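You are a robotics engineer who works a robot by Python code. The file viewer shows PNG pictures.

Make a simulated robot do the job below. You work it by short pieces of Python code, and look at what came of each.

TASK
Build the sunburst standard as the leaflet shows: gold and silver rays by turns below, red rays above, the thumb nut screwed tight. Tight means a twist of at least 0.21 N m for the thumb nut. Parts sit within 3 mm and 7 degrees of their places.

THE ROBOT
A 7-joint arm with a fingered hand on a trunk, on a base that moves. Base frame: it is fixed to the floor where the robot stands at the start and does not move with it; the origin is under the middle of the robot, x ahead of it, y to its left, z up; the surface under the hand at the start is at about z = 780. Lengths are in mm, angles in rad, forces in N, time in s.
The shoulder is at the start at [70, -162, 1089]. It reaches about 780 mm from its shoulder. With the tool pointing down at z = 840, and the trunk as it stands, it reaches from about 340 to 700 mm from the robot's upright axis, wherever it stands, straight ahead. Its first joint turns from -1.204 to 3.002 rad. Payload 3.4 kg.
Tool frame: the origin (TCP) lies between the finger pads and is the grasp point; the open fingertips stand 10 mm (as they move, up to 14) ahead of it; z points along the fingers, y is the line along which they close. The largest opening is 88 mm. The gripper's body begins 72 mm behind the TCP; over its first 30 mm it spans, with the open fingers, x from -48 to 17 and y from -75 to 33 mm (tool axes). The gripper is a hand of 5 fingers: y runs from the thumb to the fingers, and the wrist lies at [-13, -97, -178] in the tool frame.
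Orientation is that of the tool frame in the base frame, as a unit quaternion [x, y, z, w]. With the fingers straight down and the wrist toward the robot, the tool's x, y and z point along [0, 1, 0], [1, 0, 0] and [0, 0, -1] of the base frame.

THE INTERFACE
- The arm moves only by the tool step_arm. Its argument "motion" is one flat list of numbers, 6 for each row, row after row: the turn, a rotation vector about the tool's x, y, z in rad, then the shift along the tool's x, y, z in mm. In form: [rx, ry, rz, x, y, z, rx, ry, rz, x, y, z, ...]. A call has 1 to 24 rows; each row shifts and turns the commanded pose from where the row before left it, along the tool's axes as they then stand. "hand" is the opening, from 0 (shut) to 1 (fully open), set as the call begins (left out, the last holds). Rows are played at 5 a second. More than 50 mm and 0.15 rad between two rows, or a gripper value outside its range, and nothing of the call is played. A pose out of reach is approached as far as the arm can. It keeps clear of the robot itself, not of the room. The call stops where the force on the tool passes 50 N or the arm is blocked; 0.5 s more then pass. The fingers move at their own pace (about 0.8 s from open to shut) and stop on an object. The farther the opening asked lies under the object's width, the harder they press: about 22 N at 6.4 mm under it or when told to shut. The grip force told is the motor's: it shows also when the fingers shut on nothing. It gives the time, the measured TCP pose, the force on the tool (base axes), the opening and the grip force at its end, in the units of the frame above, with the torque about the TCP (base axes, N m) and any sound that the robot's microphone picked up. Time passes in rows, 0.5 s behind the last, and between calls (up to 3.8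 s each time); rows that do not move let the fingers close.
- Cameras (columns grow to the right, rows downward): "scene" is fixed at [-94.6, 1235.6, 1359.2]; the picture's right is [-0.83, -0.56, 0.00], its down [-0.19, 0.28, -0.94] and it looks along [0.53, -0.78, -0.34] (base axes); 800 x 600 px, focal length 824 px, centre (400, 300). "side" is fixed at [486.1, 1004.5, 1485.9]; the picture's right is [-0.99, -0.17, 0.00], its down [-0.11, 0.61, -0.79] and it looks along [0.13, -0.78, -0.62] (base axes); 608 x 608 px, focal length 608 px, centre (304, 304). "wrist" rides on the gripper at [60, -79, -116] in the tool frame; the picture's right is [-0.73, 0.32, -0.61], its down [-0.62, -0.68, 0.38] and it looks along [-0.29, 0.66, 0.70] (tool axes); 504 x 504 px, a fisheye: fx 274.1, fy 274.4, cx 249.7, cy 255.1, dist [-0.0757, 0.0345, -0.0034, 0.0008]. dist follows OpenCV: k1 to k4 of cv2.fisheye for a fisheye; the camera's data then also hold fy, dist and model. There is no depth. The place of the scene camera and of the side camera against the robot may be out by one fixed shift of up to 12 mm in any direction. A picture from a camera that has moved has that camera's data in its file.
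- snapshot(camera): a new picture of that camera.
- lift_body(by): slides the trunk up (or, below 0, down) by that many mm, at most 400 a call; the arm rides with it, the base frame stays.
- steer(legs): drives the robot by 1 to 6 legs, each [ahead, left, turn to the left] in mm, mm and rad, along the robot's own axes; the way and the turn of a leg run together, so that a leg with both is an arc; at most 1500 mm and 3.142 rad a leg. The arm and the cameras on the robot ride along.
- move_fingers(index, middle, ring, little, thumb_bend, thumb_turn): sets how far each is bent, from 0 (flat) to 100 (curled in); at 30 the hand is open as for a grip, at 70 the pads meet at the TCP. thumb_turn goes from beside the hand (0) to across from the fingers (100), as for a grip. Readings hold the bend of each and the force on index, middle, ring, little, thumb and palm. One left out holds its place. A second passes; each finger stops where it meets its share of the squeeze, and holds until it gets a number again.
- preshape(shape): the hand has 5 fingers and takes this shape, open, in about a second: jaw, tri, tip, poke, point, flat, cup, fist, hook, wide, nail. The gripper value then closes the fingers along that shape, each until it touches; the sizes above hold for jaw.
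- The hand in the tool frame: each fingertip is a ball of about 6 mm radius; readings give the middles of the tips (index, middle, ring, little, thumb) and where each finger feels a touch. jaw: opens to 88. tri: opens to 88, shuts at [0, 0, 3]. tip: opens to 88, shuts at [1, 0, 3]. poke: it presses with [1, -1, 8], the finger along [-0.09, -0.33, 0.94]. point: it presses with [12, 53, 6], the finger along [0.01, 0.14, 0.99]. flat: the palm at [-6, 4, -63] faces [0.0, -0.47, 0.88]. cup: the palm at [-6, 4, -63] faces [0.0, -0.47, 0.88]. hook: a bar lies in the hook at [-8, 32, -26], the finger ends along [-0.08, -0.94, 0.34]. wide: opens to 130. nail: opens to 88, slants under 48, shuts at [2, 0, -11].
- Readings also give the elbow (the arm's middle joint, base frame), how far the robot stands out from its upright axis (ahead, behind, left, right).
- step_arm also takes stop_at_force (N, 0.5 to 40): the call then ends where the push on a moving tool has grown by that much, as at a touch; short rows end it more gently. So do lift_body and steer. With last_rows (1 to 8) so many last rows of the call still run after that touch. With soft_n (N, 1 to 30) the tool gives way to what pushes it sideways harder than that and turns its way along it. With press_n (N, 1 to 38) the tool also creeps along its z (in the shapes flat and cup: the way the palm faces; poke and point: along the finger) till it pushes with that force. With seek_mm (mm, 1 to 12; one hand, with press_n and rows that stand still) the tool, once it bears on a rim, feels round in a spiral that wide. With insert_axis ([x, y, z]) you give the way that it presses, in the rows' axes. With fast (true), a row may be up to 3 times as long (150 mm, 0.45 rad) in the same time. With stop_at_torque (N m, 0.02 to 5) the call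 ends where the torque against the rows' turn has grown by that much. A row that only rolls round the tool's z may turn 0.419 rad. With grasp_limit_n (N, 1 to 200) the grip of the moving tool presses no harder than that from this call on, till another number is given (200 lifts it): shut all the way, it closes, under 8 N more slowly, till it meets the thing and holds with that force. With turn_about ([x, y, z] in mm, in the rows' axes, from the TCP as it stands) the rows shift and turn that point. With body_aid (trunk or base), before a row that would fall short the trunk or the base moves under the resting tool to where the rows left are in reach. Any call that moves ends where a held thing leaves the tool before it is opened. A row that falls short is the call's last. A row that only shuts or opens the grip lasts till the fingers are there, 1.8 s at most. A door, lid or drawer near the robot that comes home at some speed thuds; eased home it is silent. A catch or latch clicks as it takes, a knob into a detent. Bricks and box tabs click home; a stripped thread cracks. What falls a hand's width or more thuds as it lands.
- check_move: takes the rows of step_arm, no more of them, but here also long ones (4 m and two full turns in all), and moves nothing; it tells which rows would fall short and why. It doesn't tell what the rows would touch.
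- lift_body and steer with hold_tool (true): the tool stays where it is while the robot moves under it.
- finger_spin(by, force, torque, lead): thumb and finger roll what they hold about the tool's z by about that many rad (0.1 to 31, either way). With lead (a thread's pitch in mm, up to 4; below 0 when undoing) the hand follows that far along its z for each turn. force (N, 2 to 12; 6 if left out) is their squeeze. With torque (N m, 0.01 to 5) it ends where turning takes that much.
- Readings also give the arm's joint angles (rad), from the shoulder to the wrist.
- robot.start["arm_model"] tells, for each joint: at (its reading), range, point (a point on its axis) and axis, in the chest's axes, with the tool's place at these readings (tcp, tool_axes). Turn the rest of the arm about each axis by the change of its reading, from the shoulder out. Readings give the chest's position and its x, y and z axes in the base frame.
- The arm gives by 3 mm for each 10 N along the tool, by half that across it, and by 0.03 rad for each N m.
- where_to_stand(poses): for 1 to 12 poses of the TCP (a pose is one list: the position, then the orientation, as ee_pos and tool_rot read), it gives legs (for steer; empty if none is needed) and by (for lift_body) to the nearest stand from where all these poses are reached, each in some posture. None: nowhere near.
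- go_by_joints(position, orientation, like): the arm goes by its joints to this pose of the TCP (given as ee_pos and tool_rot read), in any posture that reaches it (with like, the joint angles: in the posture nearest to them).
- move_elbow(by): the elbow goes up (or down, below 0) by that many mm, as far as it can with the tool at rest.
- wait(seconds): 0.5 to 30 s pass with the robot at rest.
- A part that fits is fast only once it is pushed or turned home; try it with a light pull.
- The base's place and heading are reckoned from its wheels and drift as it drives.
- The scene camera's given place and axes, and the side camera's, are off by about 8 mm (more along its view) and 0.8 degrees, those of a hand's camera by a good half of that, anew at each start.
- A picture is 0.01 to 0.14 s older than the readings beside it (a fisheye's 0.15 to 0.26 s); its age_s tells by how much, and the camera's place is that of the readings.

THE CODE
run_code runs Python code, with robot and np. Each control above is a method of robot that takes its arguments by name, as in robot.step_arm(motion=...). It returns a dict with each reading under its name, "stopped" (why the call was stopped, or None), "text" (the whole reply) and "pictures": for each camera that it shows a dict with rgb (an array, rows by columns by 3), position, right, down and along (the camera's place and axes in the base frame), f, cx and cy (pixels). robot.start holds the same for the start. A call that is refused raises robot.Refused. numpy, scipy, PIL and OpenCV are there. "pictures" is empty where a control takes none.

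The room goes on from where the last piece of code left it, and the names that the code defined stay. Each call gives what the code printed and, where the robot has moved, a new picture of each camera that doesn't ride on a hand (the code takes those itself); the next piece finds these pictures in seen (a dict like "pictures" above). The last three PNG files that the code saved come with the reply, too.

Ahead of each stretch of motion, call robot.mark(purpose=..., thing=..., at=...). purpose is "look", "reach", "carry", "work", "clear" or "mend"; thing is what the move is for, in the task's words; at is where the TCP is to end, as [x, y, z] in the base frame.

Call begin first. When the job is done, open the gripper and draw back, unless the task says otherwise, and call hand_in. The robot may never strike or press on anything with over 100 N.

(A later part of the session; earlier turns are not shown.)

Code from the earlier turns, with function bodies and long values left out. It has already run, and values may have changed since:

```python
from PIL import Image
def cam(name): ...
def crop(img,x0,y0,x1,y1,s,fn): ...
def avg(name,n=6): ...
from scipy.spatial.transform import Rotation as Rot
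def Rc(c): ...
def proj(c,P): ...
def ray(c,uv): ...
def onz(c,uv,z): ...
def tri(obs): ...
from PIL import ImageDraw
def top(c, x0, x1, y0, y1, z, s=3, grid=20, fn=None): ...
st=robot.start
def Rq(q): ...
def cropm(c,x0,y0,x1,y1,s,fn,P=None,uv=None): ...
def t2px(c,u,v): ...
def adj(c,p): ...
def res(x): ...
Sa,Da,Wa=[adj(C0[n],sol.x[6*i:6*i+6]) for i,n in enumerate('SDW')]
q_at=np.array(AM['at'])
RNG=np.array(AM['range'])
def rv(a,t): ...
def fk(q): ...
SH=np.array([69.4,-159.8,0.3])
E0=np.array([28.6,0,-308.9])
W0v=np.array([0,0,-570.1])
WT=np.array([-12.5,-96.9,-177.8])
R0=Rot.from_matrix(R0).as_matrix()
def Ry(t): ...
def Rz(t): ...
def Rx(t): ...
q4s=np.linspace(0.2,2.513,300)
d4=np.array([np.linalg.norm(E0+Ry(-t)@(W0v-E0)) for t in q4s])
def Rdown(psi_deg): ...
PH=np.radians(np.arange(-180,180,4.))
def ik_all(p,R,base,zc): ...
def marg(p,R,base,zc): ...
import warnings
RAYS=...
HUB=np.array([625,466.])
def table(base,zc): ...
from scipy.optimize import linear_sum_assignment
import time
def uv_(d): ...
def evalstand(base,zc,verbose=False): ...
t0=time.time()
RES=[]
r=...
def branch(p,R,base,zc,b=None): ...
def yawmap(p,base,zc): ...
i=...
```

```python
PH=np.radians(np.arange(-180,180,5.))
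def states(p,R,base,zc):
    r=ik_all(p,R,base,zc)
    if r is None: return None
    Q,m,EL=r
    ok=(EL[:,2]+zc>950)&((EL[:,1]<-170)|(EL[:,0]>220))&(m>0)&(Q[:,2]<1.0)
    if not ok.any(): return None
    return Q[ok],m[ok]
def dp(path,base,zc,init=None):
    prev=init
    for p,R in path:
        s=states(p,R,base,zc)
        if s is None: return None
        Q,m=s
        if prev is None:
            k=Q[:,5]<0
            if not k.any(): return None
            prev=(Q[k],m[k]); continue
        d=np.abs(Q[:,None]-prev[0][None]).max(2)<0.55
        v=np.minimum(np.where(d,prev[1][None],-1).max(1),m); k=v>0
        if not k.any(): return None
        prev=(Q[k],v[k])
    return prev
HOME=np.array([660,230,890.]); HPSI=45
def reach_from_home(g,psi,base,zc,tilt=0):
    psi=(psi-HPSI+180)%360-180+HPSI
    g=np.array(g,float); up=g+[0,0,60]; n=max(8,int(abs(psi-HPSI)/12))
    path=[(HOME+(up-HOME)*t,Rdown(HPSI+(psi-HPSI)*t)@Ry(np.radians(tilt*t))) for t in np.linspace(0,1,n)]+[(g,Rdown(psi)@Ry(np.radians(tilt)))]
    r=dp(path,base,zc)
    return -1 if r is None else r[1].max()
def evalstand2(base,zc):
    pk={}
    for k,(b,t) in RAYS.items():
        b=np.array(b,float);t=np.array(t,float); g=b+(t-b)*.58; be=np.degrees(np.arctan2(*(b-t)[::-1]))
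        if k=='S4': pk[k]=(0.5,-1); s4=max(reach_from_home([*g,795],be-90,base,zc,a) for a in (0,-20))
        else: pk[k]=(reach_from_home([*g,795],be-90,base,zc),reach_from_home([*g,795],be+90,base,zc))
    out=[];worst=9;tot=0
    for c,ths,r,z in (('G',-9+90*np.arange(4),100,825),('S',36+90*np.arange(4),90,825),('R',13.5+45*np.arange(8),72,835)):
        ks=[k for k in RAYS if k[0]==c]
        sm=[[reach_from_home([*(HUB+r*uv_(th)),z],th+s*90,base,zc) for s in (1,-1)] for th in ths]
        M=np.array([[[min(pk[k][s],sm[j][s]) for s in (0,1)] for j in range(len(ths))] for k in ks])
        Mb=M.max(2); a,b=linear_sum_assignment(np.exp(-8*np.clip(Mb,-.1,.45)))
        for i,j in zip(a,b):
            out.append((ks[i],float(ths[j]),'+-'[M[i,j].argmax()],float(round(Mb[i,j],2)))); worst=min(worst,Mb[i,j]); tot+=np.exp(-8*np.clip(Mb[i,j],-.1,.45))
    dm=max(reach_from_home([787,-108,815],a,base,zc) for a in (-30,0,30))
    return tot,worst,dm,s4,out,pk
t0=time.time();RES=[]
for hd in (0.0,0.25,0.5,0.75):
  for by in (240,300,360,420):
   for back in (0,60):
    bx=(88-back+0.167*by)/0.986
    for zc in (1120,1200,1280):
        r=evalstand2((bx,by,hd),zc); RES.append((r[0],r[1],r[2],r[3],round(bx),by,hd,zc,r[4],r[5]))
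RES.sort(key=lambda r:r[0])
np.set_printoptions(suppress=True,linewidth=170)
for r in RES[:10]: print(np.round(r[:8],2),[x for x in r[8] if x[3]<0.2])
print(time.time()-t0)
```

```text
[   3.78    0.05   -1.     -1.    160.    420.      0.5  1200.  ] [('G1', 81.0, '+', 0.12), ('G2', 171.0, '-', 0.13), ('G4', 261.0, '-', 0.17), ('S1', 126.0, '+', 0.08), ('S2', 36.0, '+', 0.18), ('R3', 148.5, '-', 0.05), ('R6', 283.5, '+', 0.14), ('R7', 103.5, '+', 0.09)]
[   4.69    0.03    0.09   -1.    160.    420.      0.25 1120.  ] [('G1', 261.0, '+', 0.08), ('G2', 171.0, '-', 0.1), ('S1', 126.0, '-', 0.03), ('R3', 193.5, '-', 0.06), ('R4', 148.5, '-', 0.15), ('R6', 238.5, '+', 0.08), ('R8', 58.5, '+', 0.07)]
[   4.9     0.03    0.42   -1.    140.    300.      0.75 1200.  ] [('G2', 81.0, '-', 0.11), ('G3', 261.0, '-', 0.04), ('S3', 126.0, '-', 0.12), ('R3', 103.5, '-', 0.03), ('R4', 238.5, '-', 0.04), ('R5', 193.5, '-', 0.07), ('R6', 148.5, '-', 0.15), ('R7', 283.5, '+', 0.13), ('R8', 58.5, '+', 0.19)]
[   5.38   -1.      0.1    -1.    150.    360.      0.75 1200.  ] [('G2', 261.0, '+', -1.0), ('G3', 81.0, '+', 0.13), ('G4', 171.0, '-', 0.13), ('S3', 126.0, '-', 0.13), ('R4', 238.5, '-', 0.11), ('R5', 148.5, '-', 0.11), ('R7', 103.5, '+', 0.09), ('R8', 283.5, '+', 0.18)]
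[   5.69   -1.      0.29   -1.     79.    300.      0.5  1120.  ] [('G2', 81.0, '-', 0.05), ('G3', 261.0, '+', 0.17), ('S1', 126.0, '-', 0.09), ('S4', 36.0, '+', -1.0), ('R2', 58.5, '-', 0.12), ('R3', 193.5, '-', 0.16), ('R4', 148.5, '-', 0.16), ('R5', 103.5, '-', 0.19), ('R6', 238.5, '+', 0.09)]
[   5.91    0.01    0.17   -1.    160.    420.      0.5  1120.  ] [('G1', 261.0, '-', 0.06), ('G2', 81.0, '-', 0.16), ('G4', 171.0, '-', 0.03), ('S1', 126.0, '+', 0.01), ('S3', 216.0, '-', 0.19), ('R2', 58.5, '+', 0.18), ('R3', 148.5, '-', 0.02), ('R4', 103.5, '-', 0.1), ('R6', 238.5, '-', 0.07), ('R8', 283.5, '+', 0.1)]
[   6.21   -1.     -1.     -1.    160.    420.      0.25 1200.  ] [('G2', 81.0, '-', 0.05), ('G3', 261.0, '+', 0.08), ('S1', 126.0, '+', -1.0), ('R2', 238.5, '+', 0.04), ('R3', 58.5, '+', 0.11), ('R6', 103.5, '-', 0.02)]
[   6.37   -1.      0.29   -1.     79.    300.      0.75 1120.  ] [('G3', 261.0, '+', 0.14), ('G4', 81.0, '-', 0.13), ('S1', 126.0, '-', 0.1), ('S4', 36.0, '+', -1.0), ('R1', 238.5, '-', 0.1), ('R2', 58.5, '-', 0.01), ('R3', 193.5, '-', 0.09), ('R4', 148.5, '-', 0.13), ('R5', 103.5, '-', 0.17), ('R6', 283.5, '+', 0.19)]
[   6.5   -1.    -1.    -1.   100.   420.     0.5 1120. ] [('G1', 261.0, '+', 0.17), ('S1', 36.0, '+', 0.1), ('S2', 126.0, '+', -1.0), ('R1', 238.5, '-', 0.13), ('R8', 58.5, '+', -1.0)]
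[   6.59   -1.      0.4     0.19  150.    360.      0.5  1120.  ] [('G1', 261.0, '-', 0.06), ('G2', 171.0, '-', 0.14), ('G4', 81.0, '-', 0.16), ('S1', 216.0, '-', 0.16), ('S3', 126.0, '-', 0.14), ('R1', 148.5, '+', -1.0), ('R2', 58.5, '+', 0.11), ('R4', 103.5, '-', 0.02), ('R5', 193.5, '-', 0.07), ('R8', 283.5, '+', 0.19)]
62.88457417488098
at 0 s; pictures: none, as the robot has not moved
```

```python
ZS=(1100,1180,1260,1320,1380)
def tab(base):
    f=lambda g,psi,t=0:''.join(('%d'%min(9,v*20) if v>0 else '.') for v in [reach_from_home(g,psi,base,zc,t) for zc in ZS])
    s=''
    for k,(b,t) in RAYS.items():
        b=np.array(b,float);t=np.array(t,float); g=b+(t-b)*.58; be=np.degrees(np.arctan2(*(b-t)[::-1]))
        s+='%s %s/%s  '%(k,f([*g,795],be-90,-20 if k=='S4' else 0),f([*g,795],be+90))
        if k in('S4',): s+='\n'
    s+='\n'
    for ths,r,z in ((-9+45*np.arange(8),95,825),(13.5+45*np.arange(8),72,835)):
        for th in ths: s+='%d %s/%s  '%(th,f([*(HUB+r*uv_(th)),z],th+90),f([*(HUB+r*uv_(th)),z],th-90))
        s+='\n'
    s+='disc %s ring %s'%(f([787,-108,815],0),f([838,65,805],0))
    return s
for hd,by in ((0.25,380),(0.5,300),(0.5,360),(0.75,300),(0.75,240),(1.0,240)):
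    bx=(88+0.167*by)/0.986; print((round(bx),by,hd)); print(tab((bx,by,hd)))
```

```text
(154, 380, 0.25)
G1 9997./.013.  G2 152../2.34.  G3 9899./.....  G4 0..12/6459.  S1 20357/13...  S2 995../.....  S3 ...../35899  S4 ...../.....  
R1 79999/0....  R2 89899/.....  R3 86798/0...0  R4 4544./13134  R5 241../24567  R6 25999/0021.  R7 9999./.....  R8 628../.....  
-9 9994./.....  36 2..../01...  81 ...../44452  126 ...../56789  171 ...../56999  216 ...../99999  261 22234/1232.  306 99999/.....  
13 999../.....  58 ...../3333.  103 ...../55567  148 ...../56999  193 ...../89999  238 21111/46773  283 56679/.....  328 99999/.....  
disc ..... ring 98...
(140, 300, 0.5)
G1 7899./0.01.  G2 7894./3.134  G3 67999/0....  G4 ...../67959  S1 4.245/545..  S2 7797./.....  S3 232../02.27  S4 7..../.....  
R1 36799/.....  R2 57889/.....  R3 67969/.....  R4 68944/.0.02  R5 5884./.1.24  R6 02679/3044.  R7 78998/.....  R8 3588./.....  
-9 7894./.....  36 2..../.0...  81 ...../4445.  126 ...../56789  171 ...../46999  216 ...../78999  261 11124/1342.  306 78999/.....  
13 788../.....  58 ...../2233.  103 ...../55567  148 ...../56999  193 ...../68999  238 11112/67882  283 55668/.....  328 78999/.....  
disc 78... ring 787..
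(150, 360, 0.5)
G1 7999./2.013  G2 585../4.156  G3 7889./.....  G4 ...02/59943  S1 4.257/312..  S2 797../.....  S3 ...../24147  S4 5..../.....  
R1 58999/.....  R2 78769/.....  R3 69958/....0  R4 4874./.2.24  R5 131../03.27  R6 14899/2.34.  R7 7699./.....  R8 5734./.....  
-9 7999./.....  36 56.../.11..  81 ...../32445  126 ...../24678  171 ...../24799  216 ...../58999  261 1.124/0345.  306 68999/.....  
13 7997./..0..  58 13.../20234  103 ...../32456  148 ...../34799  193 ...../57999  238 00.01/46899  283 34568/.01..  328 79999/.....  
disc 6.... ring 793..
(140, 300, 0.75)
G1 67993/1..01  G2 6791./23034  G3 33169/00...  G4 ....0/47639  S1 33045/676..  S2 6752./.....  S3 0..../02025  S4 62.../.....  
R1 36469/.....  R2 47359/.....  R3 47249/.....  R4 4552./.0..3  R5 432../.1.03  R6 .2689/5426.  R7 54595/.....  R8 3564./.....  
-9 6799./.....  36 56.../.0...  81 ...../2.146  126 ...../24678  171 ...../24799  216 ...../57999  261 0..13/2356.  306 57999/.....  
13 6798./.....  58 23.../1..32  103 ...../23456  148 ...../24799  193 ...../46999  238 0.001/54799  283 31367/.010.  328 67999/.....  
disc 67... ring 679..
(130, 240, 0.75)
G1 67996/1...1  G2 6769./20.23  G3 45499/120..  G4 ...../46249  S1 3.134/6773.  S2 6589./.....  S3 431../.0.03  S4 64.../.....  
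R1 24789/.....  R2 35469/.....  R3 46359/.....  R4 46139/....0  R5 4733./.0..2  R6 .1469/5.36.  R7 57899/.....  R8 24335/0....  
-9 6795./.....  36 3..../.....  81 ...../3345.  126 ...../45789  171 ...../46999  216 ...../67999  261 00124/1343.  306 57999/.....  
13 679../.....  58 ...../122..  103 ...../44567  148 ...../46999  193 ...../57999  238 00013/67993  283 34568/.....  328 67999/.....  
disc 675.. ring 679..
(130, 240, 1.0)
G1 57796/2...1  G2 5735./22024  G3 22.36/13...  G4 ....0/34325  S1 23235/577..  S2 2325./.....  S3 10.../.1.14  S4 55.../.....  
R1 25457/.....  R2 36346/.....  R3 36335/.....  R4 2001./.0..1  R5 10.1./.0..2  R6 .1589/5774.  R7 23058/.....  R8 2422./.....  
-9 5799./.....  36 .6.../.01..  81 ...../02.53  126 ...../24679  171 ...../24799  216 ...../57899  261 1.013/4325.  306 57999/.....  
13 5787./..0..  58 23.../.1.3.  103 ...../12457  148 ...../24799  193 ...../46899  238 0...1/57699  283 32357/..1..  328 57999/.....  
disc 57... ring 578..
at 0 s; pictures: none, as the robot has not moved
```

```python
def rows_between(p0,R0_,poses):
    rows=[]
    for p,R in poses:
        rows+=list(Rot.from_matrix(R0_.T@R).as_rotvec())+list(R0_.T@(np.array(p,float)-p0)); p0=np.array(p,float);R0_=R
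    return [float(x) for x in rows]
cur=robot.start
def virt(poses,base,zc):
    Rb=Rz(base[2]); out=[]
    for p,R in poses:
        out.append((Rb.T@(np.array(p,float)-[base[0],base[1],zc])+np.array(cur['chest position']),Rb.T@R))
    return out
def rayg(k,f=.58):
    b,t=[np.array(x,float) for x in RAYS[k]]; return b+(t-b)*f,np.degrees(np.arctan2(*(b-t)[::-1]))
def wrap(a,c=45): return (a-c+180)%360-180+c
def cycle(k,s,th):
    g,be=rayg(k); a=wrap(be-s*90); b=wrap(th+s*90); r={'G':100,'S':90,'R':72}[k[0]]; h=HUB+r*uv_(th); z=835 if k[0]=='R' else 825
    return [(HOME,Rdown(45)),((HOME+[*g,860])/2,Rdown((45+a)/2)),([*g,860],Rdown(a)),([*g,795],Rdown(a)),([*g,870],Rdown(a)),(HOME,Rdown((a+b)/2)),([*h,890],Rdown(b)),([*h,z],Rdown(b)),([*h,890],Rdown(b)),(HOME,Rdown(45))]
t0=time.time()
r=robot.check_move(motion=rows_between(np.array(cur['ee_pos']),Rq(cur['tool_rot']),virt(cycle('R3',-1,148.5),(150,360,.5),1300)))
print(r,time.time()-t0)
r=robot.check_move(motion=rows_between(np.array(cur['ee_pos']),Rq(cur['tool_rot']),virt(cycle('G1',1,-9),(150,360,.5),1200)))
print(r)
```

```text
{'stopped': None, 'text': 'would fall short: row 3, 5, 6 (row 3: joint 6, 7 at its end (1 is at the shoulder); short by 13.0 mm and 0.14 rad; another posture of the arm reaches the last pose; with body_aid the robot looks for a place from which the rows are in reach)\nfingertips at the last pose, as now bent (base frame): [[431.0, -343.0, 677.0], [436.0, -356.0, 676.0], [439.0, -370.0, 679.0], [441.0, -383.0, 695.0], [337.0, -376.0, 678.0]]', 'would fall short': 'row 3, 5, 6 (row 3: joint 6, 7 at its end (1 is at the shoulder); short by 13.0 mm and 0.14 rad; another posture of the arm reaches the last pose; with body_aid the robot looks for a place from which the rows are in reach)', 'fingertips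 at the last pose, as now bent (base frame)': [[431.0, -343.0, 677.0], [436.0, -356.0, 676.0], [439.0, -370.0, 679.0], [441.0, -383.0, 695.0], [337.0, -376.0, 678.0]], 'pictures': {}} 1.3758366107940674
{'stopped': None, 'text': 'every row is in reach\nfingertips at the last pose, as now bent (base frame): [[430.0, -343.0, 777.0], [435.0, -356.0, 776.0], [439.0, -370.0, 779.0], [441.0, -383.0, 795.0], [337.0, -376.0, 778.0]]', 'every row is in reach': '', 'fingertips at the last pose, as now bent (base frame)': [[430.0, -343.0, 777.0], [435.0, -356.0, 776.0], [439.0, -370.0, 779.0], [441.0, -383.0, 795.0], [337.0, -376.0, 778.0]], 'pictures': {}}
at 0 s; pictures: scene, side
```

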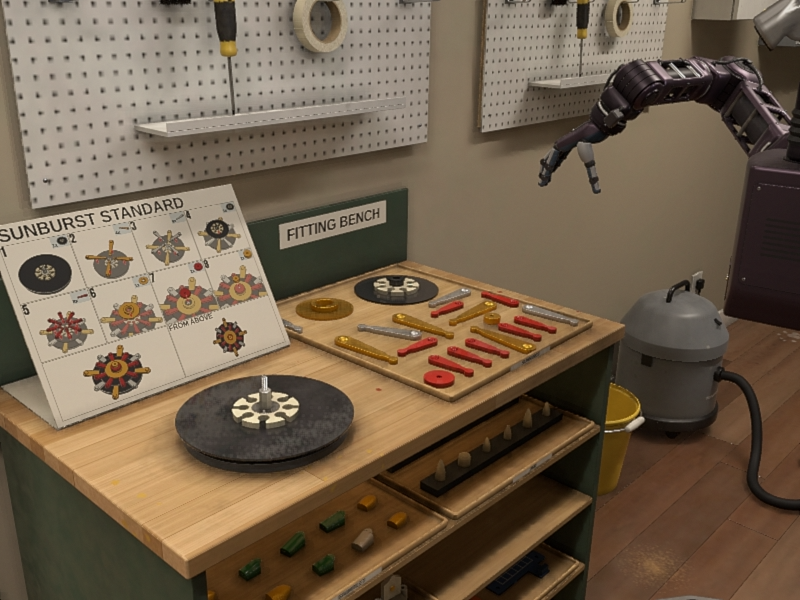

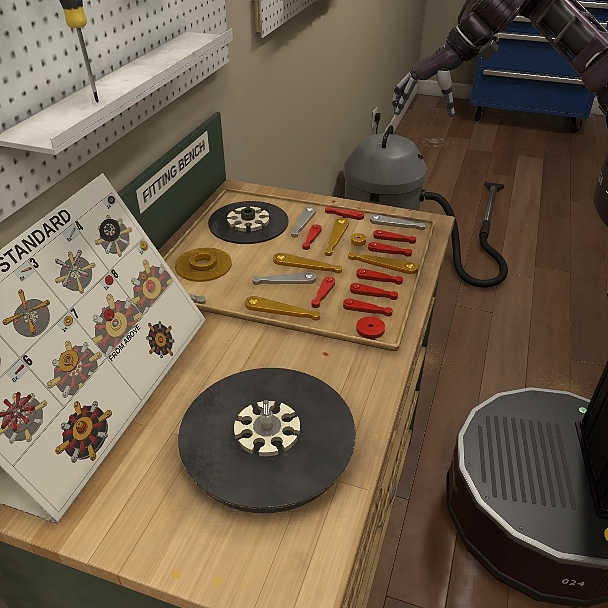

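```python
def chk(poses,base,zc):
    r=robot.check_move(motion=rows_between(np.array(cur['ee_pos']),Rq(cur['tool_rot']),virt(poses,base,zc)))
    return 'every row is in reach' in r, r.get('would fall short','')
def topose(g,z,a):
    return [(HOME,Rdown(45)),((HOME+[*g,z+65])/2,Rdown((45+a)/2)),([*g,z+65],Rdown(a)),([*g,z],Rdown(a))]
def pickok(k,s,base,zc):
    g,be=rayg(k); return chk(topose(g,795,wrap(be-s*90)),base,zc)[0]
def placeok(th,s,base,zc):
    red=abs((th-13.5)%45)<1; h=HUB+(72 if red else 95)*uv_(th)
    return chk(topose(h,835 if red else 825,wrap(th+s*90)),base,zc)[0]
t0=time.time()
for base in ((150,360,.5),):
    ZZ=(1120,1220,1320)
    print(base)
    print({k+'+-'[s<0]:''.join('.X'[pickok(k,s,base,z)] for z in ZZ) for k,s in (('G1',-1),('G2',-1),('G2',1),('G4',-1),('S1',1),('S1',-1),('S3',1),('S3',-1),('R1',1),('R3',-1),('R4',-1),('R5',-1),('R6',1),('R6',-1),('R8',1),('R8',-1))})
    print({str(k)+'+-'[s<0]:''.join('.X'[placeok(k,s,base,z)] for z in ZZ) for k,s in ((36,1),(81,1),(81,-1),(126,-1),(171,-1),(216,1),(216,-1),(261,1),(261,-1),(58.5,1),(58.5,-1),(103.5,-1),(193.5,1),(238.5,1),(238.5,-1),(283.5,1))})
    print(time.time()-t0)
```

```text
(150, 360, 0.5)
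{'G1-': '.XX', 'G2-': 'XXX', 'G2+': 'X..', 'G4-': 'XXX', 'S1+': 'XXX', 'S1-': 'XX.', 'S3+': '...', 'S3-': 'XXX', 'R1+': 'XXX', 'R3-': '...', 'R4-': 'XX.', 'R5-': 'XX.', 'R6+': 'XXX', 'R6-': '.XX', 'R8+': 'XXX', 'R8-': '...'}
{'36+': 'XX.', '81+': '...', '81-': 'XXX', '126-': 'XXX', '171-': 'XXX', '216+': '...', '216-': 'XXX', '261+': 'XXX', '261-': 'XXX', '58.5+': 'XX.', '58.5-': 'XXX', '103.5-': 'XXX', '193.5+': '...', '238.5+': 'XXX', '238.5-': 'XXX', '283.5+': 'XXX'}
48.92052865028381
at 0 s; pictures: scene, side
```

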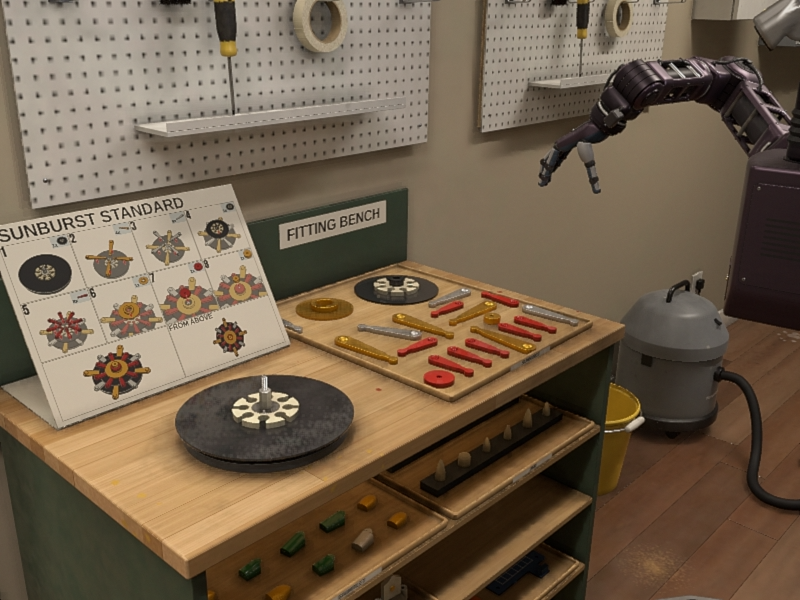

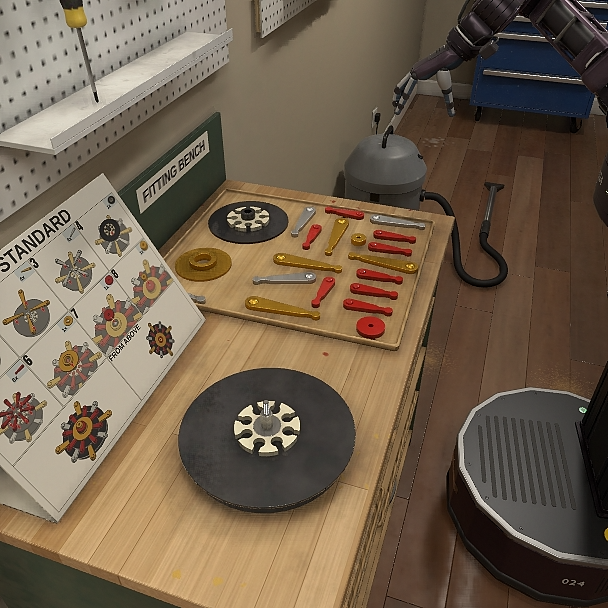

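```python
def drawlines(c,lines,s=1.5,col=(0,255,0),box=None):
    im=Image.fromarray(c['rgb']); x0=y0=0
    if box: im=im.crop(box); x0,y0=box[:2]
    im=im.resize((int(im.width*s),int(im.height*s)),Image.BICUBIC); d=ImageDraw.Draw(im)
    for L in lines:
        uv=(proj(c,np.array(L,float))-[x0,y0])*s; d.line([tuple(x) for x in uv],fill=col)
    return im
ex=lambda y:343+0.169*(y+217)
L=[[[ex(y),y,z] for y in (-217,730)] for z in (782,0)]+[[[ex(y),y,z] for z in (0,782)] for y in (-217,730)]
a=np.linspace(0,2*np.pi,60)
L2=[np.c_[bx+261*np.cos(a),by+261*np.sin(a),0*a] for bx,by in ((0,0),(148,350))]
drawlines(Da,L+L2,1.8).save('a.png');drawlines(Sa,L+L2,1.5).save('b.png')
```

```text
at 0 s; pictures: a.png, b.png
```

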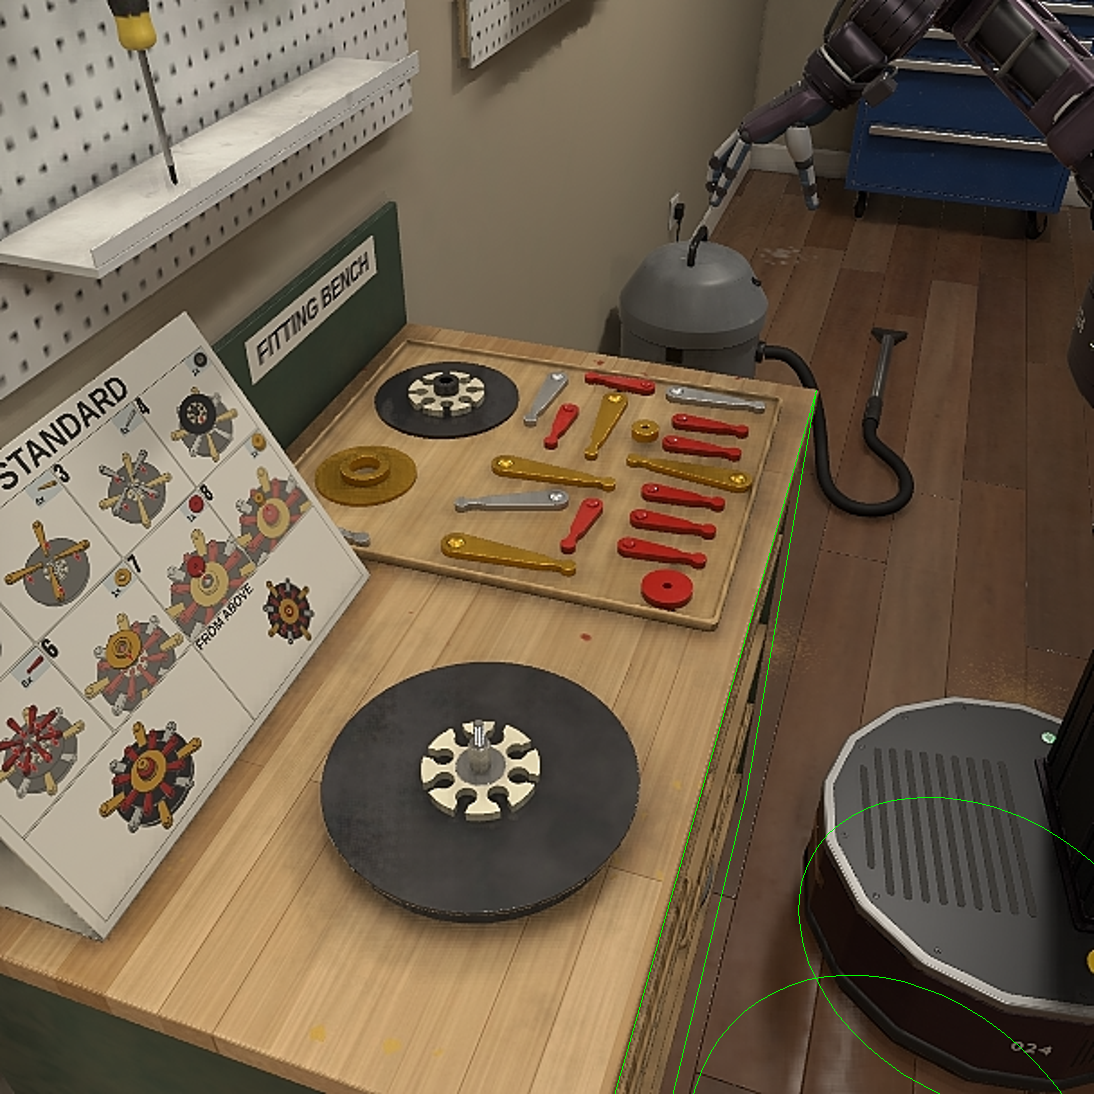

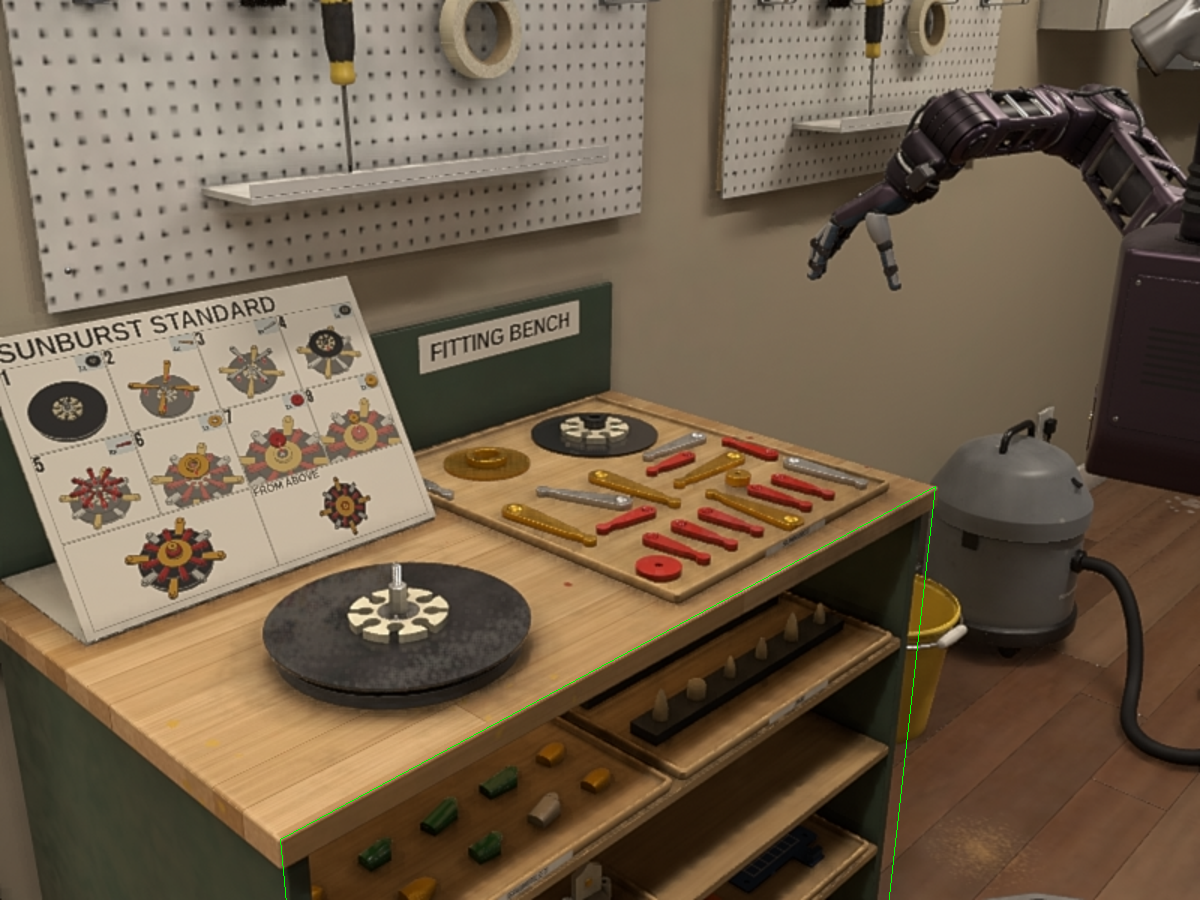

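```python
PLAN=[('G1',1,-9),('G3',1,261),('G4',-1,171),('G2',-1,81),('S3',-1,216),('S1',-1,126),('S2',1,306),
('R4',-1,103.5),('R5',-1,148.5),('R6',-1,193.5),('R1',1,58.5),('R2',1,13.5),('R3',1,328.5),('R7',1,238.5),('R8',1,283.5)]
def cyc2(g,a,h,b,z,t=0):
    T=Ry(np.radians(t))
    return [(HOME,Rdown(45)),((HOME+[*g,860])/2,Rdown((45+a)/2)@T),([*g,860],Rdown(a)@T),([*g,797],Rdown(a)@T),([*g,870],Rdown(a)@T),(HOME,Rdown((a+b)/2)@T),([*h,890],Rdown(b)@T),([*h,z],Rdown(b)@T),([*h,890],Rdown(b)@T),(HOME,Rdown(45))]
for base in ((148,350,.5),(146,335,.58)):
    print(base); o={}
    for k,s,th in PLAN:
        o[k]=''.join('.X'[chk(cycle(k,s,th),base,z)[0]] for z in (1150,1220))
    print(o)
    g,be=rayg('S4')
    print('S4',{(t,z):chk(cyc2(g,be-90,HUB+90*uv_(36),126,825,t),base,z)[0] for t in (-10,-15,-20) for z in (1020,1089)})
    print('disc',{(a,z):chk(cyc2(np.array([787,-108]),a,HUB,a+45,840),base,z)[0] for a in (-30,) for z in (1089,1150)})
```

```text
(148, 350, 0.5)
{'G1': 'XX', 'G3': 'XX', 'G4': 'XX', 'G2': '..', 'S3': 'XX', 'S1': 'XX', 'S2': 'XX', 'R4': '..', 'R5': '..', 'R6': '.X', 'R1': 'XX', 'R2': 'XX', 'R3': 'XX', 'R7': '..', 'R8': 'X.'}
S4 {(-10, 1020): False, (-10, 1089): False, (-15, 1020): True, (-15, 1089): True, (-20, 1020): True, (-20, 1089): True}
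disc {(-30, 1089): True, (-30, 1150): True}
(146, 335, 0.58)
{'G1': 'XX', 'G3': 'XX', 'G4': 'XX', 'G2': '..', 'S3': 'XX', 'S1': 'XX', 'S2': 'XX', 'R4': '..', 'R5': '..', 'R6': 'XX', 'R1': 'XX', 'R2': 'XX', 'R3': 'XX', 'R7': '.X', 'R8': 'X.'}
S4 {(-10, 1020): True, (-10, 1089): False, (-15, 1020): True, (-15, 1089): True, (-20, 1020): True, (-20, 1089): True}
disc {(-30, 1089): True, (-30, 1150): True}
at 0 s; pictures: scene, side
```

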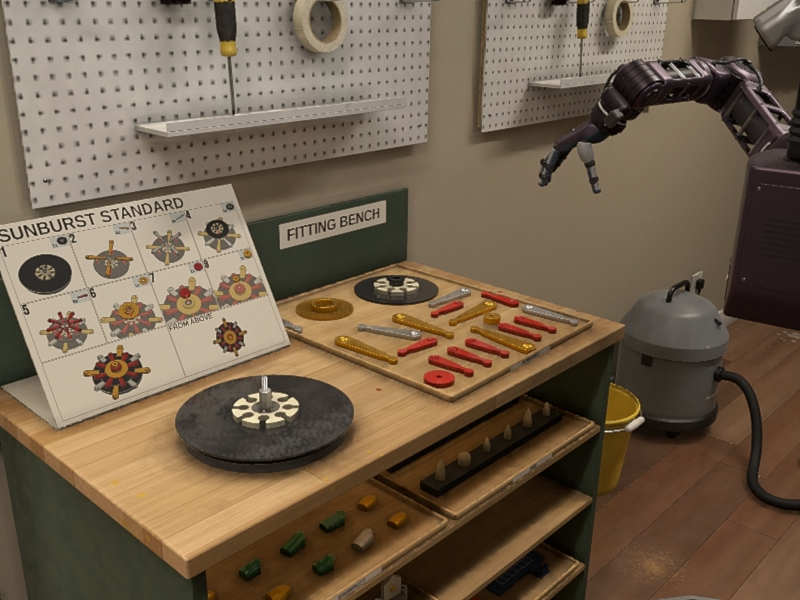

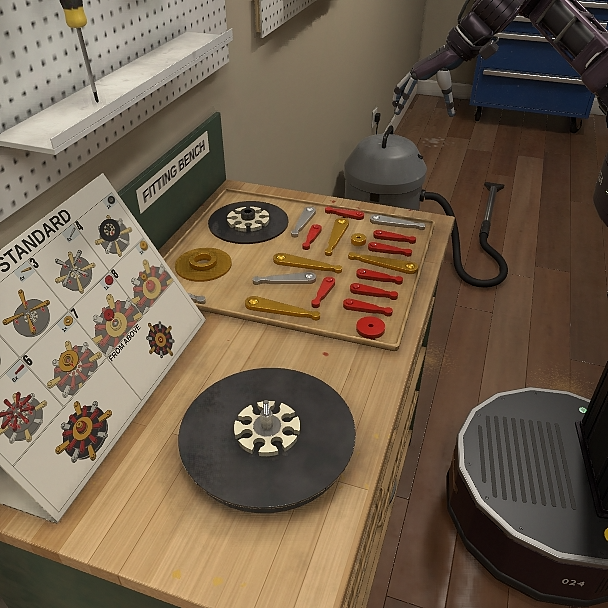

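```python
def cycle3(k,s,th,mid=(680,230,890),midpsi=40):
    g,be=rayg(k); a=wrap(be-s*90); b=wrap(th+s*90); r={'G':100,'S':90,'R':72}[k[0]]; h=HUB+r*uv_(th); z=835 if k[0]=='R' else 825
    m1=np.array([(mid[0]+g[0])/2+20,(mid[1]+2*g[1])/3,880])
    return [(HOME,Rdown(45)),(m1,Rdown((45+a)/2)),([*g,860],Rdown(a)),([*g,797],Rdown(a)),([*g,860],Rdown(a)),(m1,Rdown((a+midpsi)/2)),(mid,Rdown(midpsi)),([*h,890],Rdown(b)),([*h,z],Rdown(b))]
for base in ((148,350,.5),(146,335,.58)):
  for k,s,th in (('G2',-1,81),('R4',-1,103.5),('R5',-1,148.5),('R7',1,238.5)):
    for z in (1150,1220):
        print(base,k,z,chk(cycle3(k,s,th),base,z)[1][:110])
```

```text
(148, 350, 0.5) G2 1150 row 8, 9 (row 8: joint 1, 2 at its end (1 is at the shoulder); short by 111.0 mm and 0.279 rad; another postur
(148, 350, 0.5) G2 1220 
(148, 350, 0.5) R4 1150 
(148, 350, 0.5) R4 1220 
(148, 350, 0.5) R5 1150 
(148, 350, 0.5) R5 1220 
(148, 350, 0.5) R7 1150 
(148, 350, 0.5) R7 1220 
(146, 335, 0.58) G2 1150 row 8, 9 (row 8: joint 1, 2 at its end (1 is at the shoulder); short by 96.0 mm and 0.244 rad; another posture
(146, 335, 0.58) G2 1220 row 3, 4, 8, 9 (row 3: joint 6 at its end (1 is at the shoulder); short by 24.0 mm and 0.384 rad; another post
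(146, 335, 0.58) R4 1150 
(146, 335, 0.58) R4 1220 
(146, 335, 0.58) R5 1150 
(146, 335, 0.58) R5 1220 
(146, 335, 0.58) R7 1150 
(146, 335, 0.58) R7 1220
at 0 s; pictures: scene, side
```

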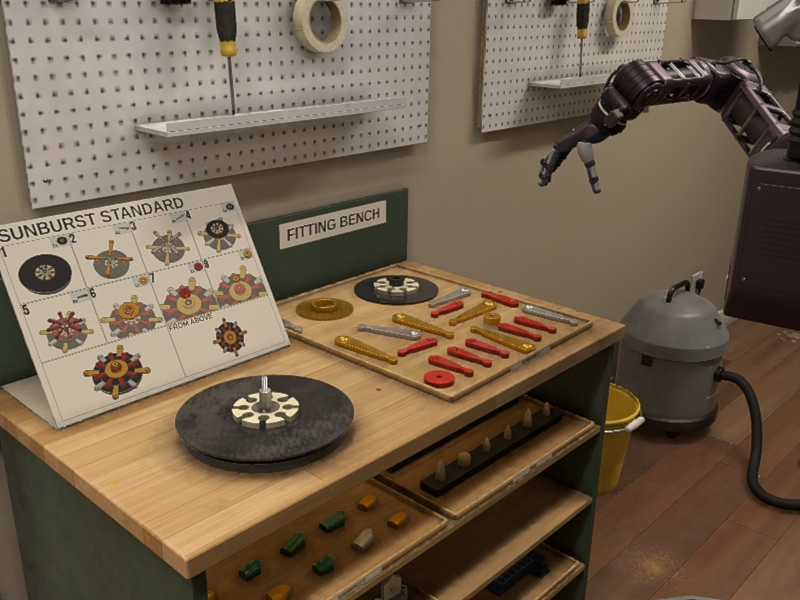

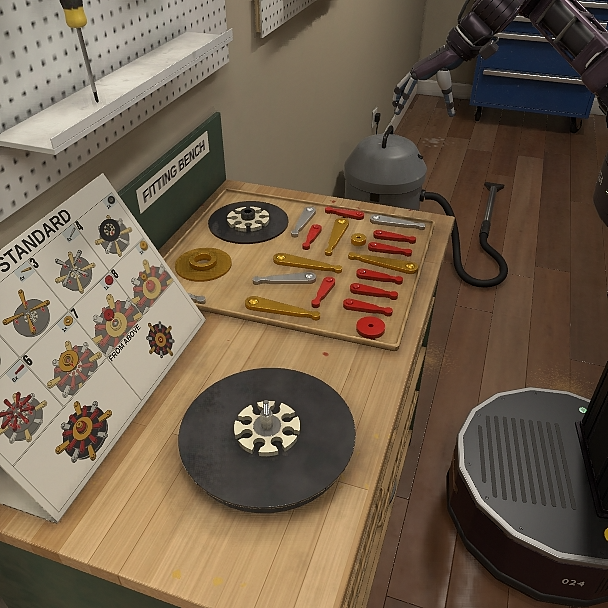

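```python
def twist(b0,b1):
    th=b1[2]-b0[2]; d=Rz(-b0[2]-th/2)[:2,:2]@(np.array(b1[:2])-np.array(b0[:2])); k=1 if abs(th)<1e-6 else (th/2)/np.sin(th/2)
    return np.array([d[0]*k,d[1]*k,th])
def brief(r,keys=('stopped','time','ee_pos','tool_rot','contact_force','moment','width','finger_force','finger forces','fingertips','joint angles','robot x, y, heading','chest position')):
    for k in keys:
        if k in r: print(k,r[k],end='; ')
    for k in r:
        if k not in robot.start and k not in keys: print(k,r[k],end='; ')
    print()
STAND=(147,348,0.52)
robot.mark(purpose='reach',thing='gold ray',at=[667,178,795])
tw=twist(cur['robot x, y, heading'],STAND); print(tw)
r=robot.steer(legs=[[float(x) for x in tw*0.6]]); brief(r); cur=r
b=r['robot x, y, heading']
tw2=twist(b,STAND); print(tw2, tw*0.4)
if np.linalg.norm((tw2-tw*.4)[:2])<15 and not r['stopped']:
    r=robot.steer(legs=[[float(x) for x in tw2]]); brief(r); cur=r
W1=avg('wrist'); Image.fromarray(W1['rgb']).resize((1008,1008),Image.LANCZOS).save('a.png')
```

```text
[234.85181164 301.78745194   0.523     ]
stopped None; time 2.1; ee_pos [567.1, 212.1, 1051.0]; tool_rot [0.594, 0.805, 0.0, -0.002]; contact_force [-0.4, 0.6, 0.5]; moment [0.03, 0.01, 0.0]; width 87.6; finger_force 0.0; finger forces [0.0, 0.1, 0.0, 0.0, 0.1, 0.0]; fingertips [[4.8, 49.0, 2.0], [-8.5, 49.9, 2.1], [-23.5, 50.1, 0.3], [-36.0, 48.2, -16.0], [0.2, -50.0, 1.1]]; joint angles [2.217, 0.881, -1.773, 2.224, 1.449, -1.41, 1.351]; robot x, y, heading [112.9, 202.6, 0.302]; chest position [111.8, 199.9, 1088.9]; 
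[ 89.52850458 119.90478853   0.218     ] [ 93.94072466 120.71498077   0.2092    ]
stopped None; time 4.1; ee_pos [590.3, 451.5, 1051.0]; tool_rot [0.505, 0.863, 0.001, -0.001]; contact_force [-0.6, 0.1, -0.5]; moment [0.0, 0.01, 0.03]; width 87.6; finger_force 0.1; finger forces [0.0, 0.1, 0.0, 0.1, 0.0, 0.0]; fingertips [[4.8, 49.0, 2.0], [-8.5, 49.9, 2.1], [-23.5, 50.1, 0.3], [-36.0, 48.2, -16.0], [0.2, -50.0, 1.1]]; joint angles [2.217, 0.883, -1.773, 2.224, 1.449, -1.41, 1.351]; robot x, y, heading [146.9, 346.0, 0.513]; chest position [147.3, 346.4, 1087.7]; 
wrist 9.75929206559167
at 4 s; pictures: scene, side, a.png
```

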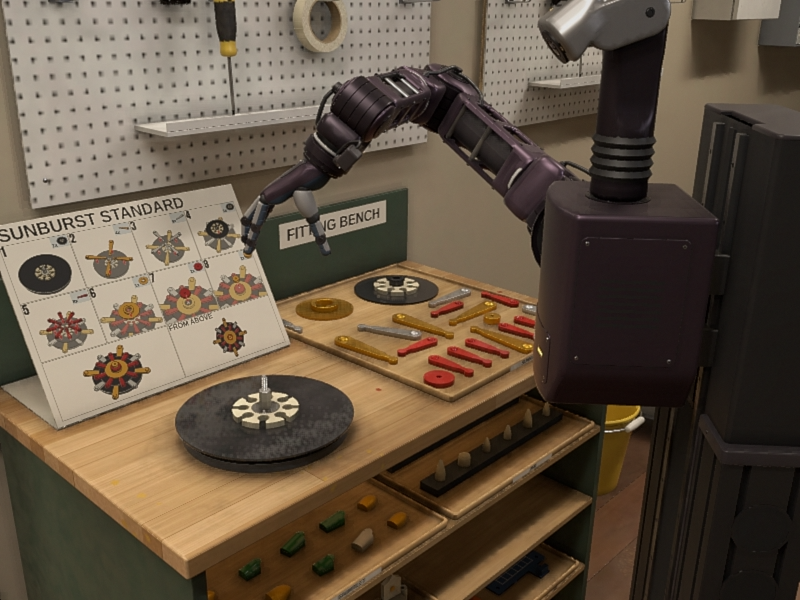

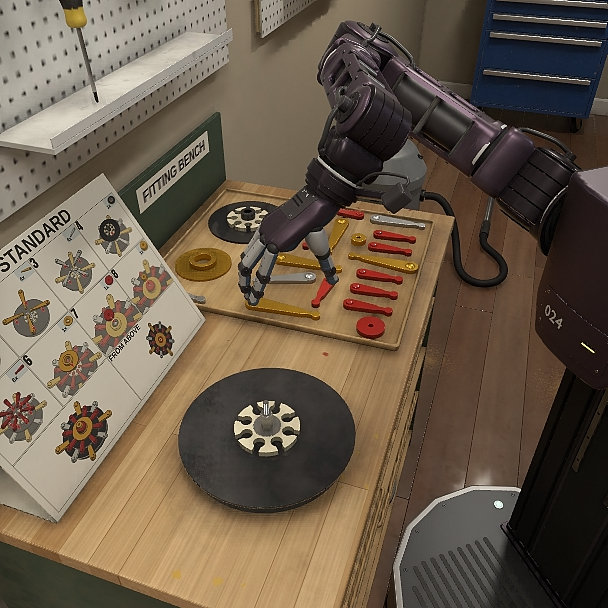

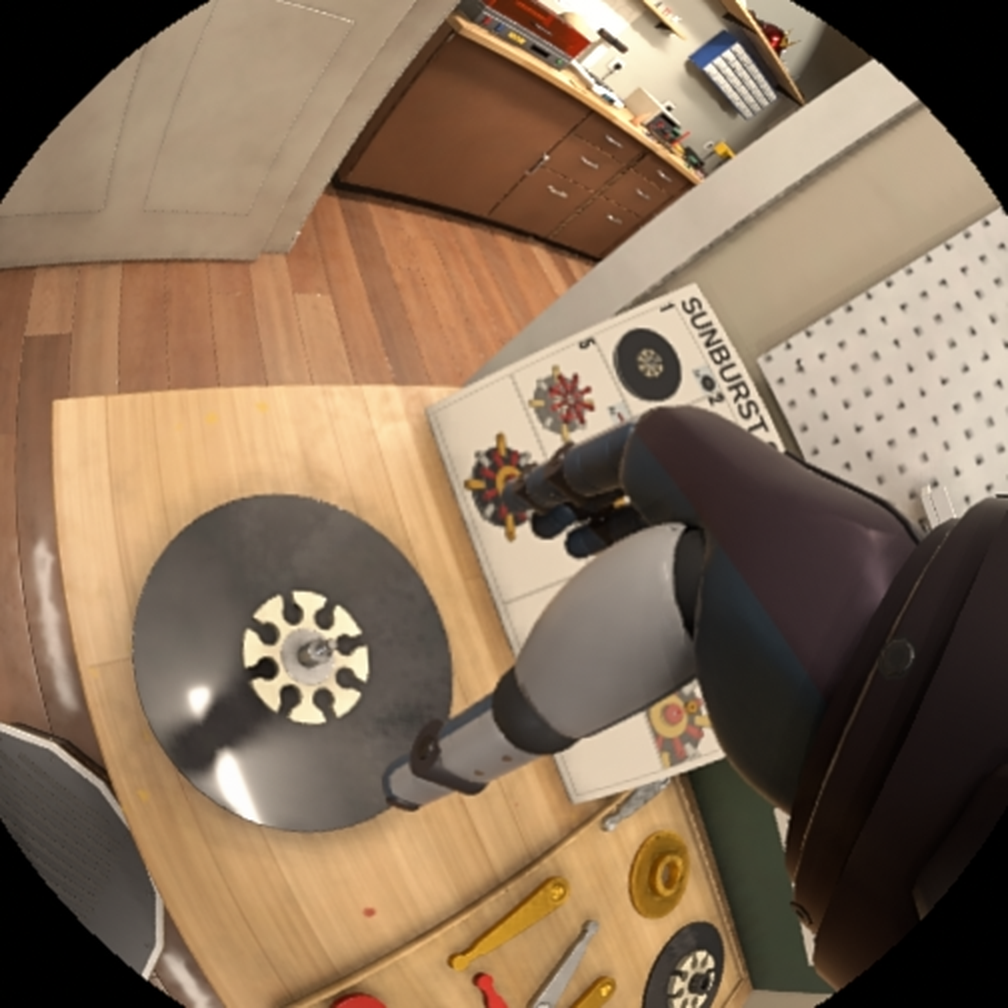

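```python
from scipy.interpolate import BSpline
LOG=[]
def wsnap(tag,n=6):
    cam('wrist'); rs=[robot.snapshot(camera='wrist') for i in range(n)]
    c=dict(rs[-1]['pictures']['wrist']); c['rgb']=np.mean([x['pictures']['wrist']['rgb'].astype(float) for x in rs],0).round().astype(np.uint8)
    c['tag']=tag; c['rd']={k:v for k,v in (rs[-1] if 'ee_pos' in rs[-1] else cur).items() if k not in('pictures','text')}
    LOG.append(c); return c
def pose(r=None):
    r=r or cur; return np.array(r['ee_pos'],float),Rq(r['tool_rot'])
def psi_of(R): return np.degrees(np.arctan2(R[1,1],R[0,1]))
def RR(psi,tilt=0): return Rdown(psi)@Ry(np.radians(tilt))
def tilt_of(R):
    M=Rdown(psi_of(R)).T@R; return np.degrees(np.arctan2(M[0,2],M[2,2]))
def spline(ctrl,start=None,vmax=42,wmax=0.135,ease=True):
    # ctrl: list of (x,y,z,psi[,tilt]); clamped B-spline from the present pose
    p0,R0_=start or pose()
    C=[list(c)+[0]*(5-len(c)) for c in ctrl]; a0=wrap(psi_of(R0_),45)
    if abs(a0-C[0][3])>180: a0+=360*np.sign(C[0][3]-a0)
    C=np.array([[*p0,a0,tilt_of(R0_)]]+C,float); n=len(C); k=min(2,n-1)
    t=np.r_[np.zeros(k),np.linspace(0,1,n-k+1),np.ones(k)]; u=np.linspace(0,1,600); X=BSpline(t,C,k)(u)
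    dR=Rot.from_matrix(RR(C[0,3],C[0,4]).T@R0_).as_rotvec()
    ds=np.maximum(np.linalg.norm(np.diff(X[:,:3],axis=0),axis=1)/vmax,np.radians(np.linalg.norm(np.diff(X[:,3:],axis=0),axis=1))/wmax)+1e-9
    s=np.r_[0,np.cumsum(ds)]; T=s[-1]
    if ease and T>1.2:
        N=int(np.ceil(T+1.2)); w=np.ones(N); w[0]=.5; w[-1]=.35
        if N>3: w[-2]=.75
        while w.sum()<T: w=np.insert(w,1,1)
    else: w=np.ones(max(1,int(np.ceil(T))))
    ss=np.cumsum(w)/w.sum()*T; out=[]
    for x in ss:
        v=np.array([np.interp(x,s,X[:,j]) for j in range(5)]); out.append((v[:3],RR(v[3],v[4])@Rot.from_rotvec(dR*(1-x/T)).as_matrix()))
    return out
def check(poses,start=None):
    p0,R0_=start or pose()
    if len(poses)>24: idx=np.unique(np.linspace(0,len(poses)-1,24).round().astype(int)); poses=[poses[i] for i in idx]
    r=robot.check_move(motion=rows_between(p0,R0_,poses)); return r.get('would fall short','')
def play(poses,quiet=False,**kw):
    global cur
    rows=rows_between(*pose(),poses)
    for i in range(0,len(rows),144):
        r=robot.step_arm(motion=rows[i:i+144],**kw); cur=r
        if r['stopped']: break
    p,R=pose(); pe,Re=poses[-1]
    if not quiet: print('t %.1f pos'%r['time'],p,'psi %.2f'%psi_of(R),'err',(p-pe).round(1),np.degrees(Rot.from_matrix(R@Re.T).as_rotvec()).round(2),'F',r['contact_force'],'w',r['width'],'q',np.round(r['joint angles'],2),'zc',r['chest position'][2],'stopped:',r['stopped'])
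    return r
W1=wsnap('stand')
r=robot.preshape(shape='tri'); cur=r; brief(r); print(r['bend'])
P=spline([(660,300,980,60),(667,176,900,82),(667,176,850,82)]); print(len(P),check(P))
```

```text
stopped None; time 5.0; ee_pos [590.3, 451.9, 1051.1]; tool_rot [0.505, 0.863, 0.001, -0.001]; contact_force [-0.3, 0.2, -0.3]; moment [0.02, -0.02, -0.01]; width 86.3; finger_force 0.0; finger forces [0.0, 0.1, 0.0, 0.1, 0.0, 0.0]; fingertips [[7.4, 48.6, 3.0], [-7.3, 49.6, 3.4], [-21.0, -7.4, -42.1], [-30.8, -8.2, -47.1], [0.2, -50.0, 1.1]]; joint angles [2.217, 0.883, -1.773, 2.224, 1.449, -1.41, 1.351]; robot x, y, heading [146.9, 346.1, 0.513]; chest position [147.3, 346.8, 1087.7]; 
[31.0, 30.0, 92.0, 92.0, 30.0, 97.0]
11
at 5 s; pictures: scene, side
```

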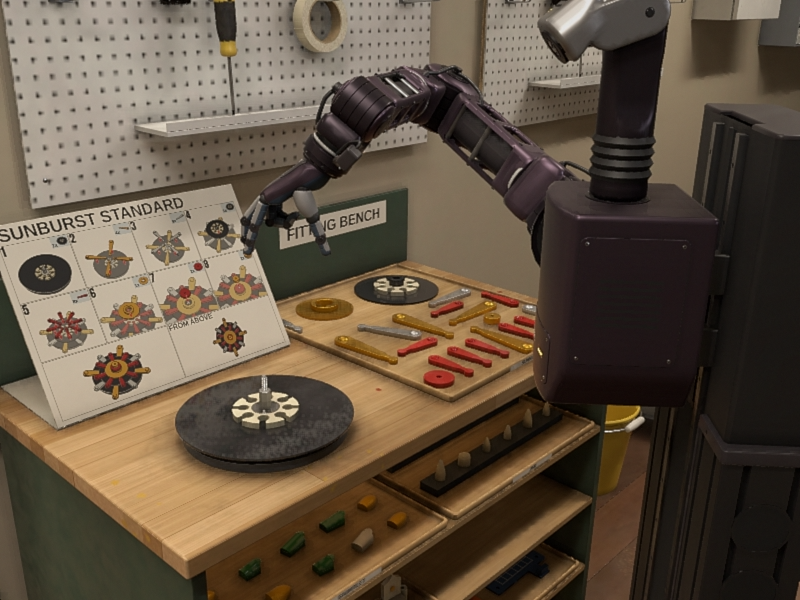

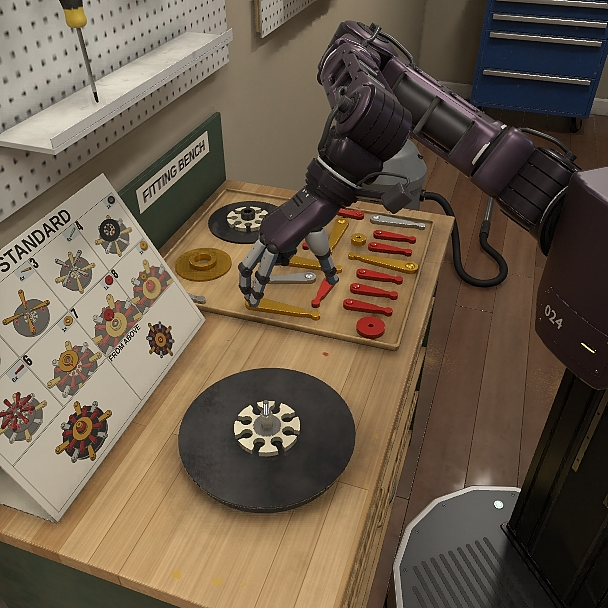

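```python
robot.mark(purpose='reach',thing='gold ray',at=[667,176,797])
r=play(P,hand=0.38); brief(r)
W2=wsnap('overG1'); Image.fromarray(W2['rgb']).resize((1260,1260),Image.BICUBIC).save('a.png')
print(robot.check_move(motion=[0]*6))
```

```text
t 8.6 pos [665.6 176.6 851.2] psi 82.09 err [-1.4  0.6  1.2] [-0.01 -0.11  0.09] F [-0.4, -0.4, -0.6] w 33.7 q [ 1.91  1.7  -2.06  1.74  2.05 -1.04 -1.05] zc 1087.8 stopped: None
stopped None; time 8.6; ee_pos [665.6, 176.6, 851.2]; tool_rot [0.069, 0.998, 0.0, 0.001]; contact_force [-0.4, -0.4, -0.6]; moment [-0.02, -0.01, 0.02]; width 33.7; finger_force 0.0; finger forces [0.0, 0.0, 0.1, 0.0, 0.1, 0.0]; fingertips [[7.0, 23.0, 3.4], [-6.6, 23.3, 2.3], [-21.9, -5.8, -45.8], [-29.9, -7.2, -51.7], [-0.2, -23.8, 1.7]]; joint angles [1.911, 1.698, -2.058, 1.738, 2.054, -1.045, -1.052]; robot x, y, heading [146.9, 346.0, 0.513]; chest position [146.6, 345.7, 1087.8]; joints allow a turn about the tool's z of [1.745, -0.698]; 
{'stopped': None, 'text': 'every row is in reach\nfingertips at the last pose, as now bent (base frame): [[662.0, 200.0, 848.0], [675.0, 198.0, 848.0], [685.0, 168.0, 897.0], [694.0, 165.0, 903.0], [662.0, 153.0, 849.0]]', 'every row is in reach': '', 'fingertips at the last pose, as now bent (base frame)': [[662.0, 200.0, 848.0], [675.0, 198.0, 848.0], [685.0, 168.0, 897.0], [694.0, 165.0, 903.0], [662.0, 153.0, 849.0]], 'pictures': {}}
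at 9 s; pictures: scene, side, a.png
```

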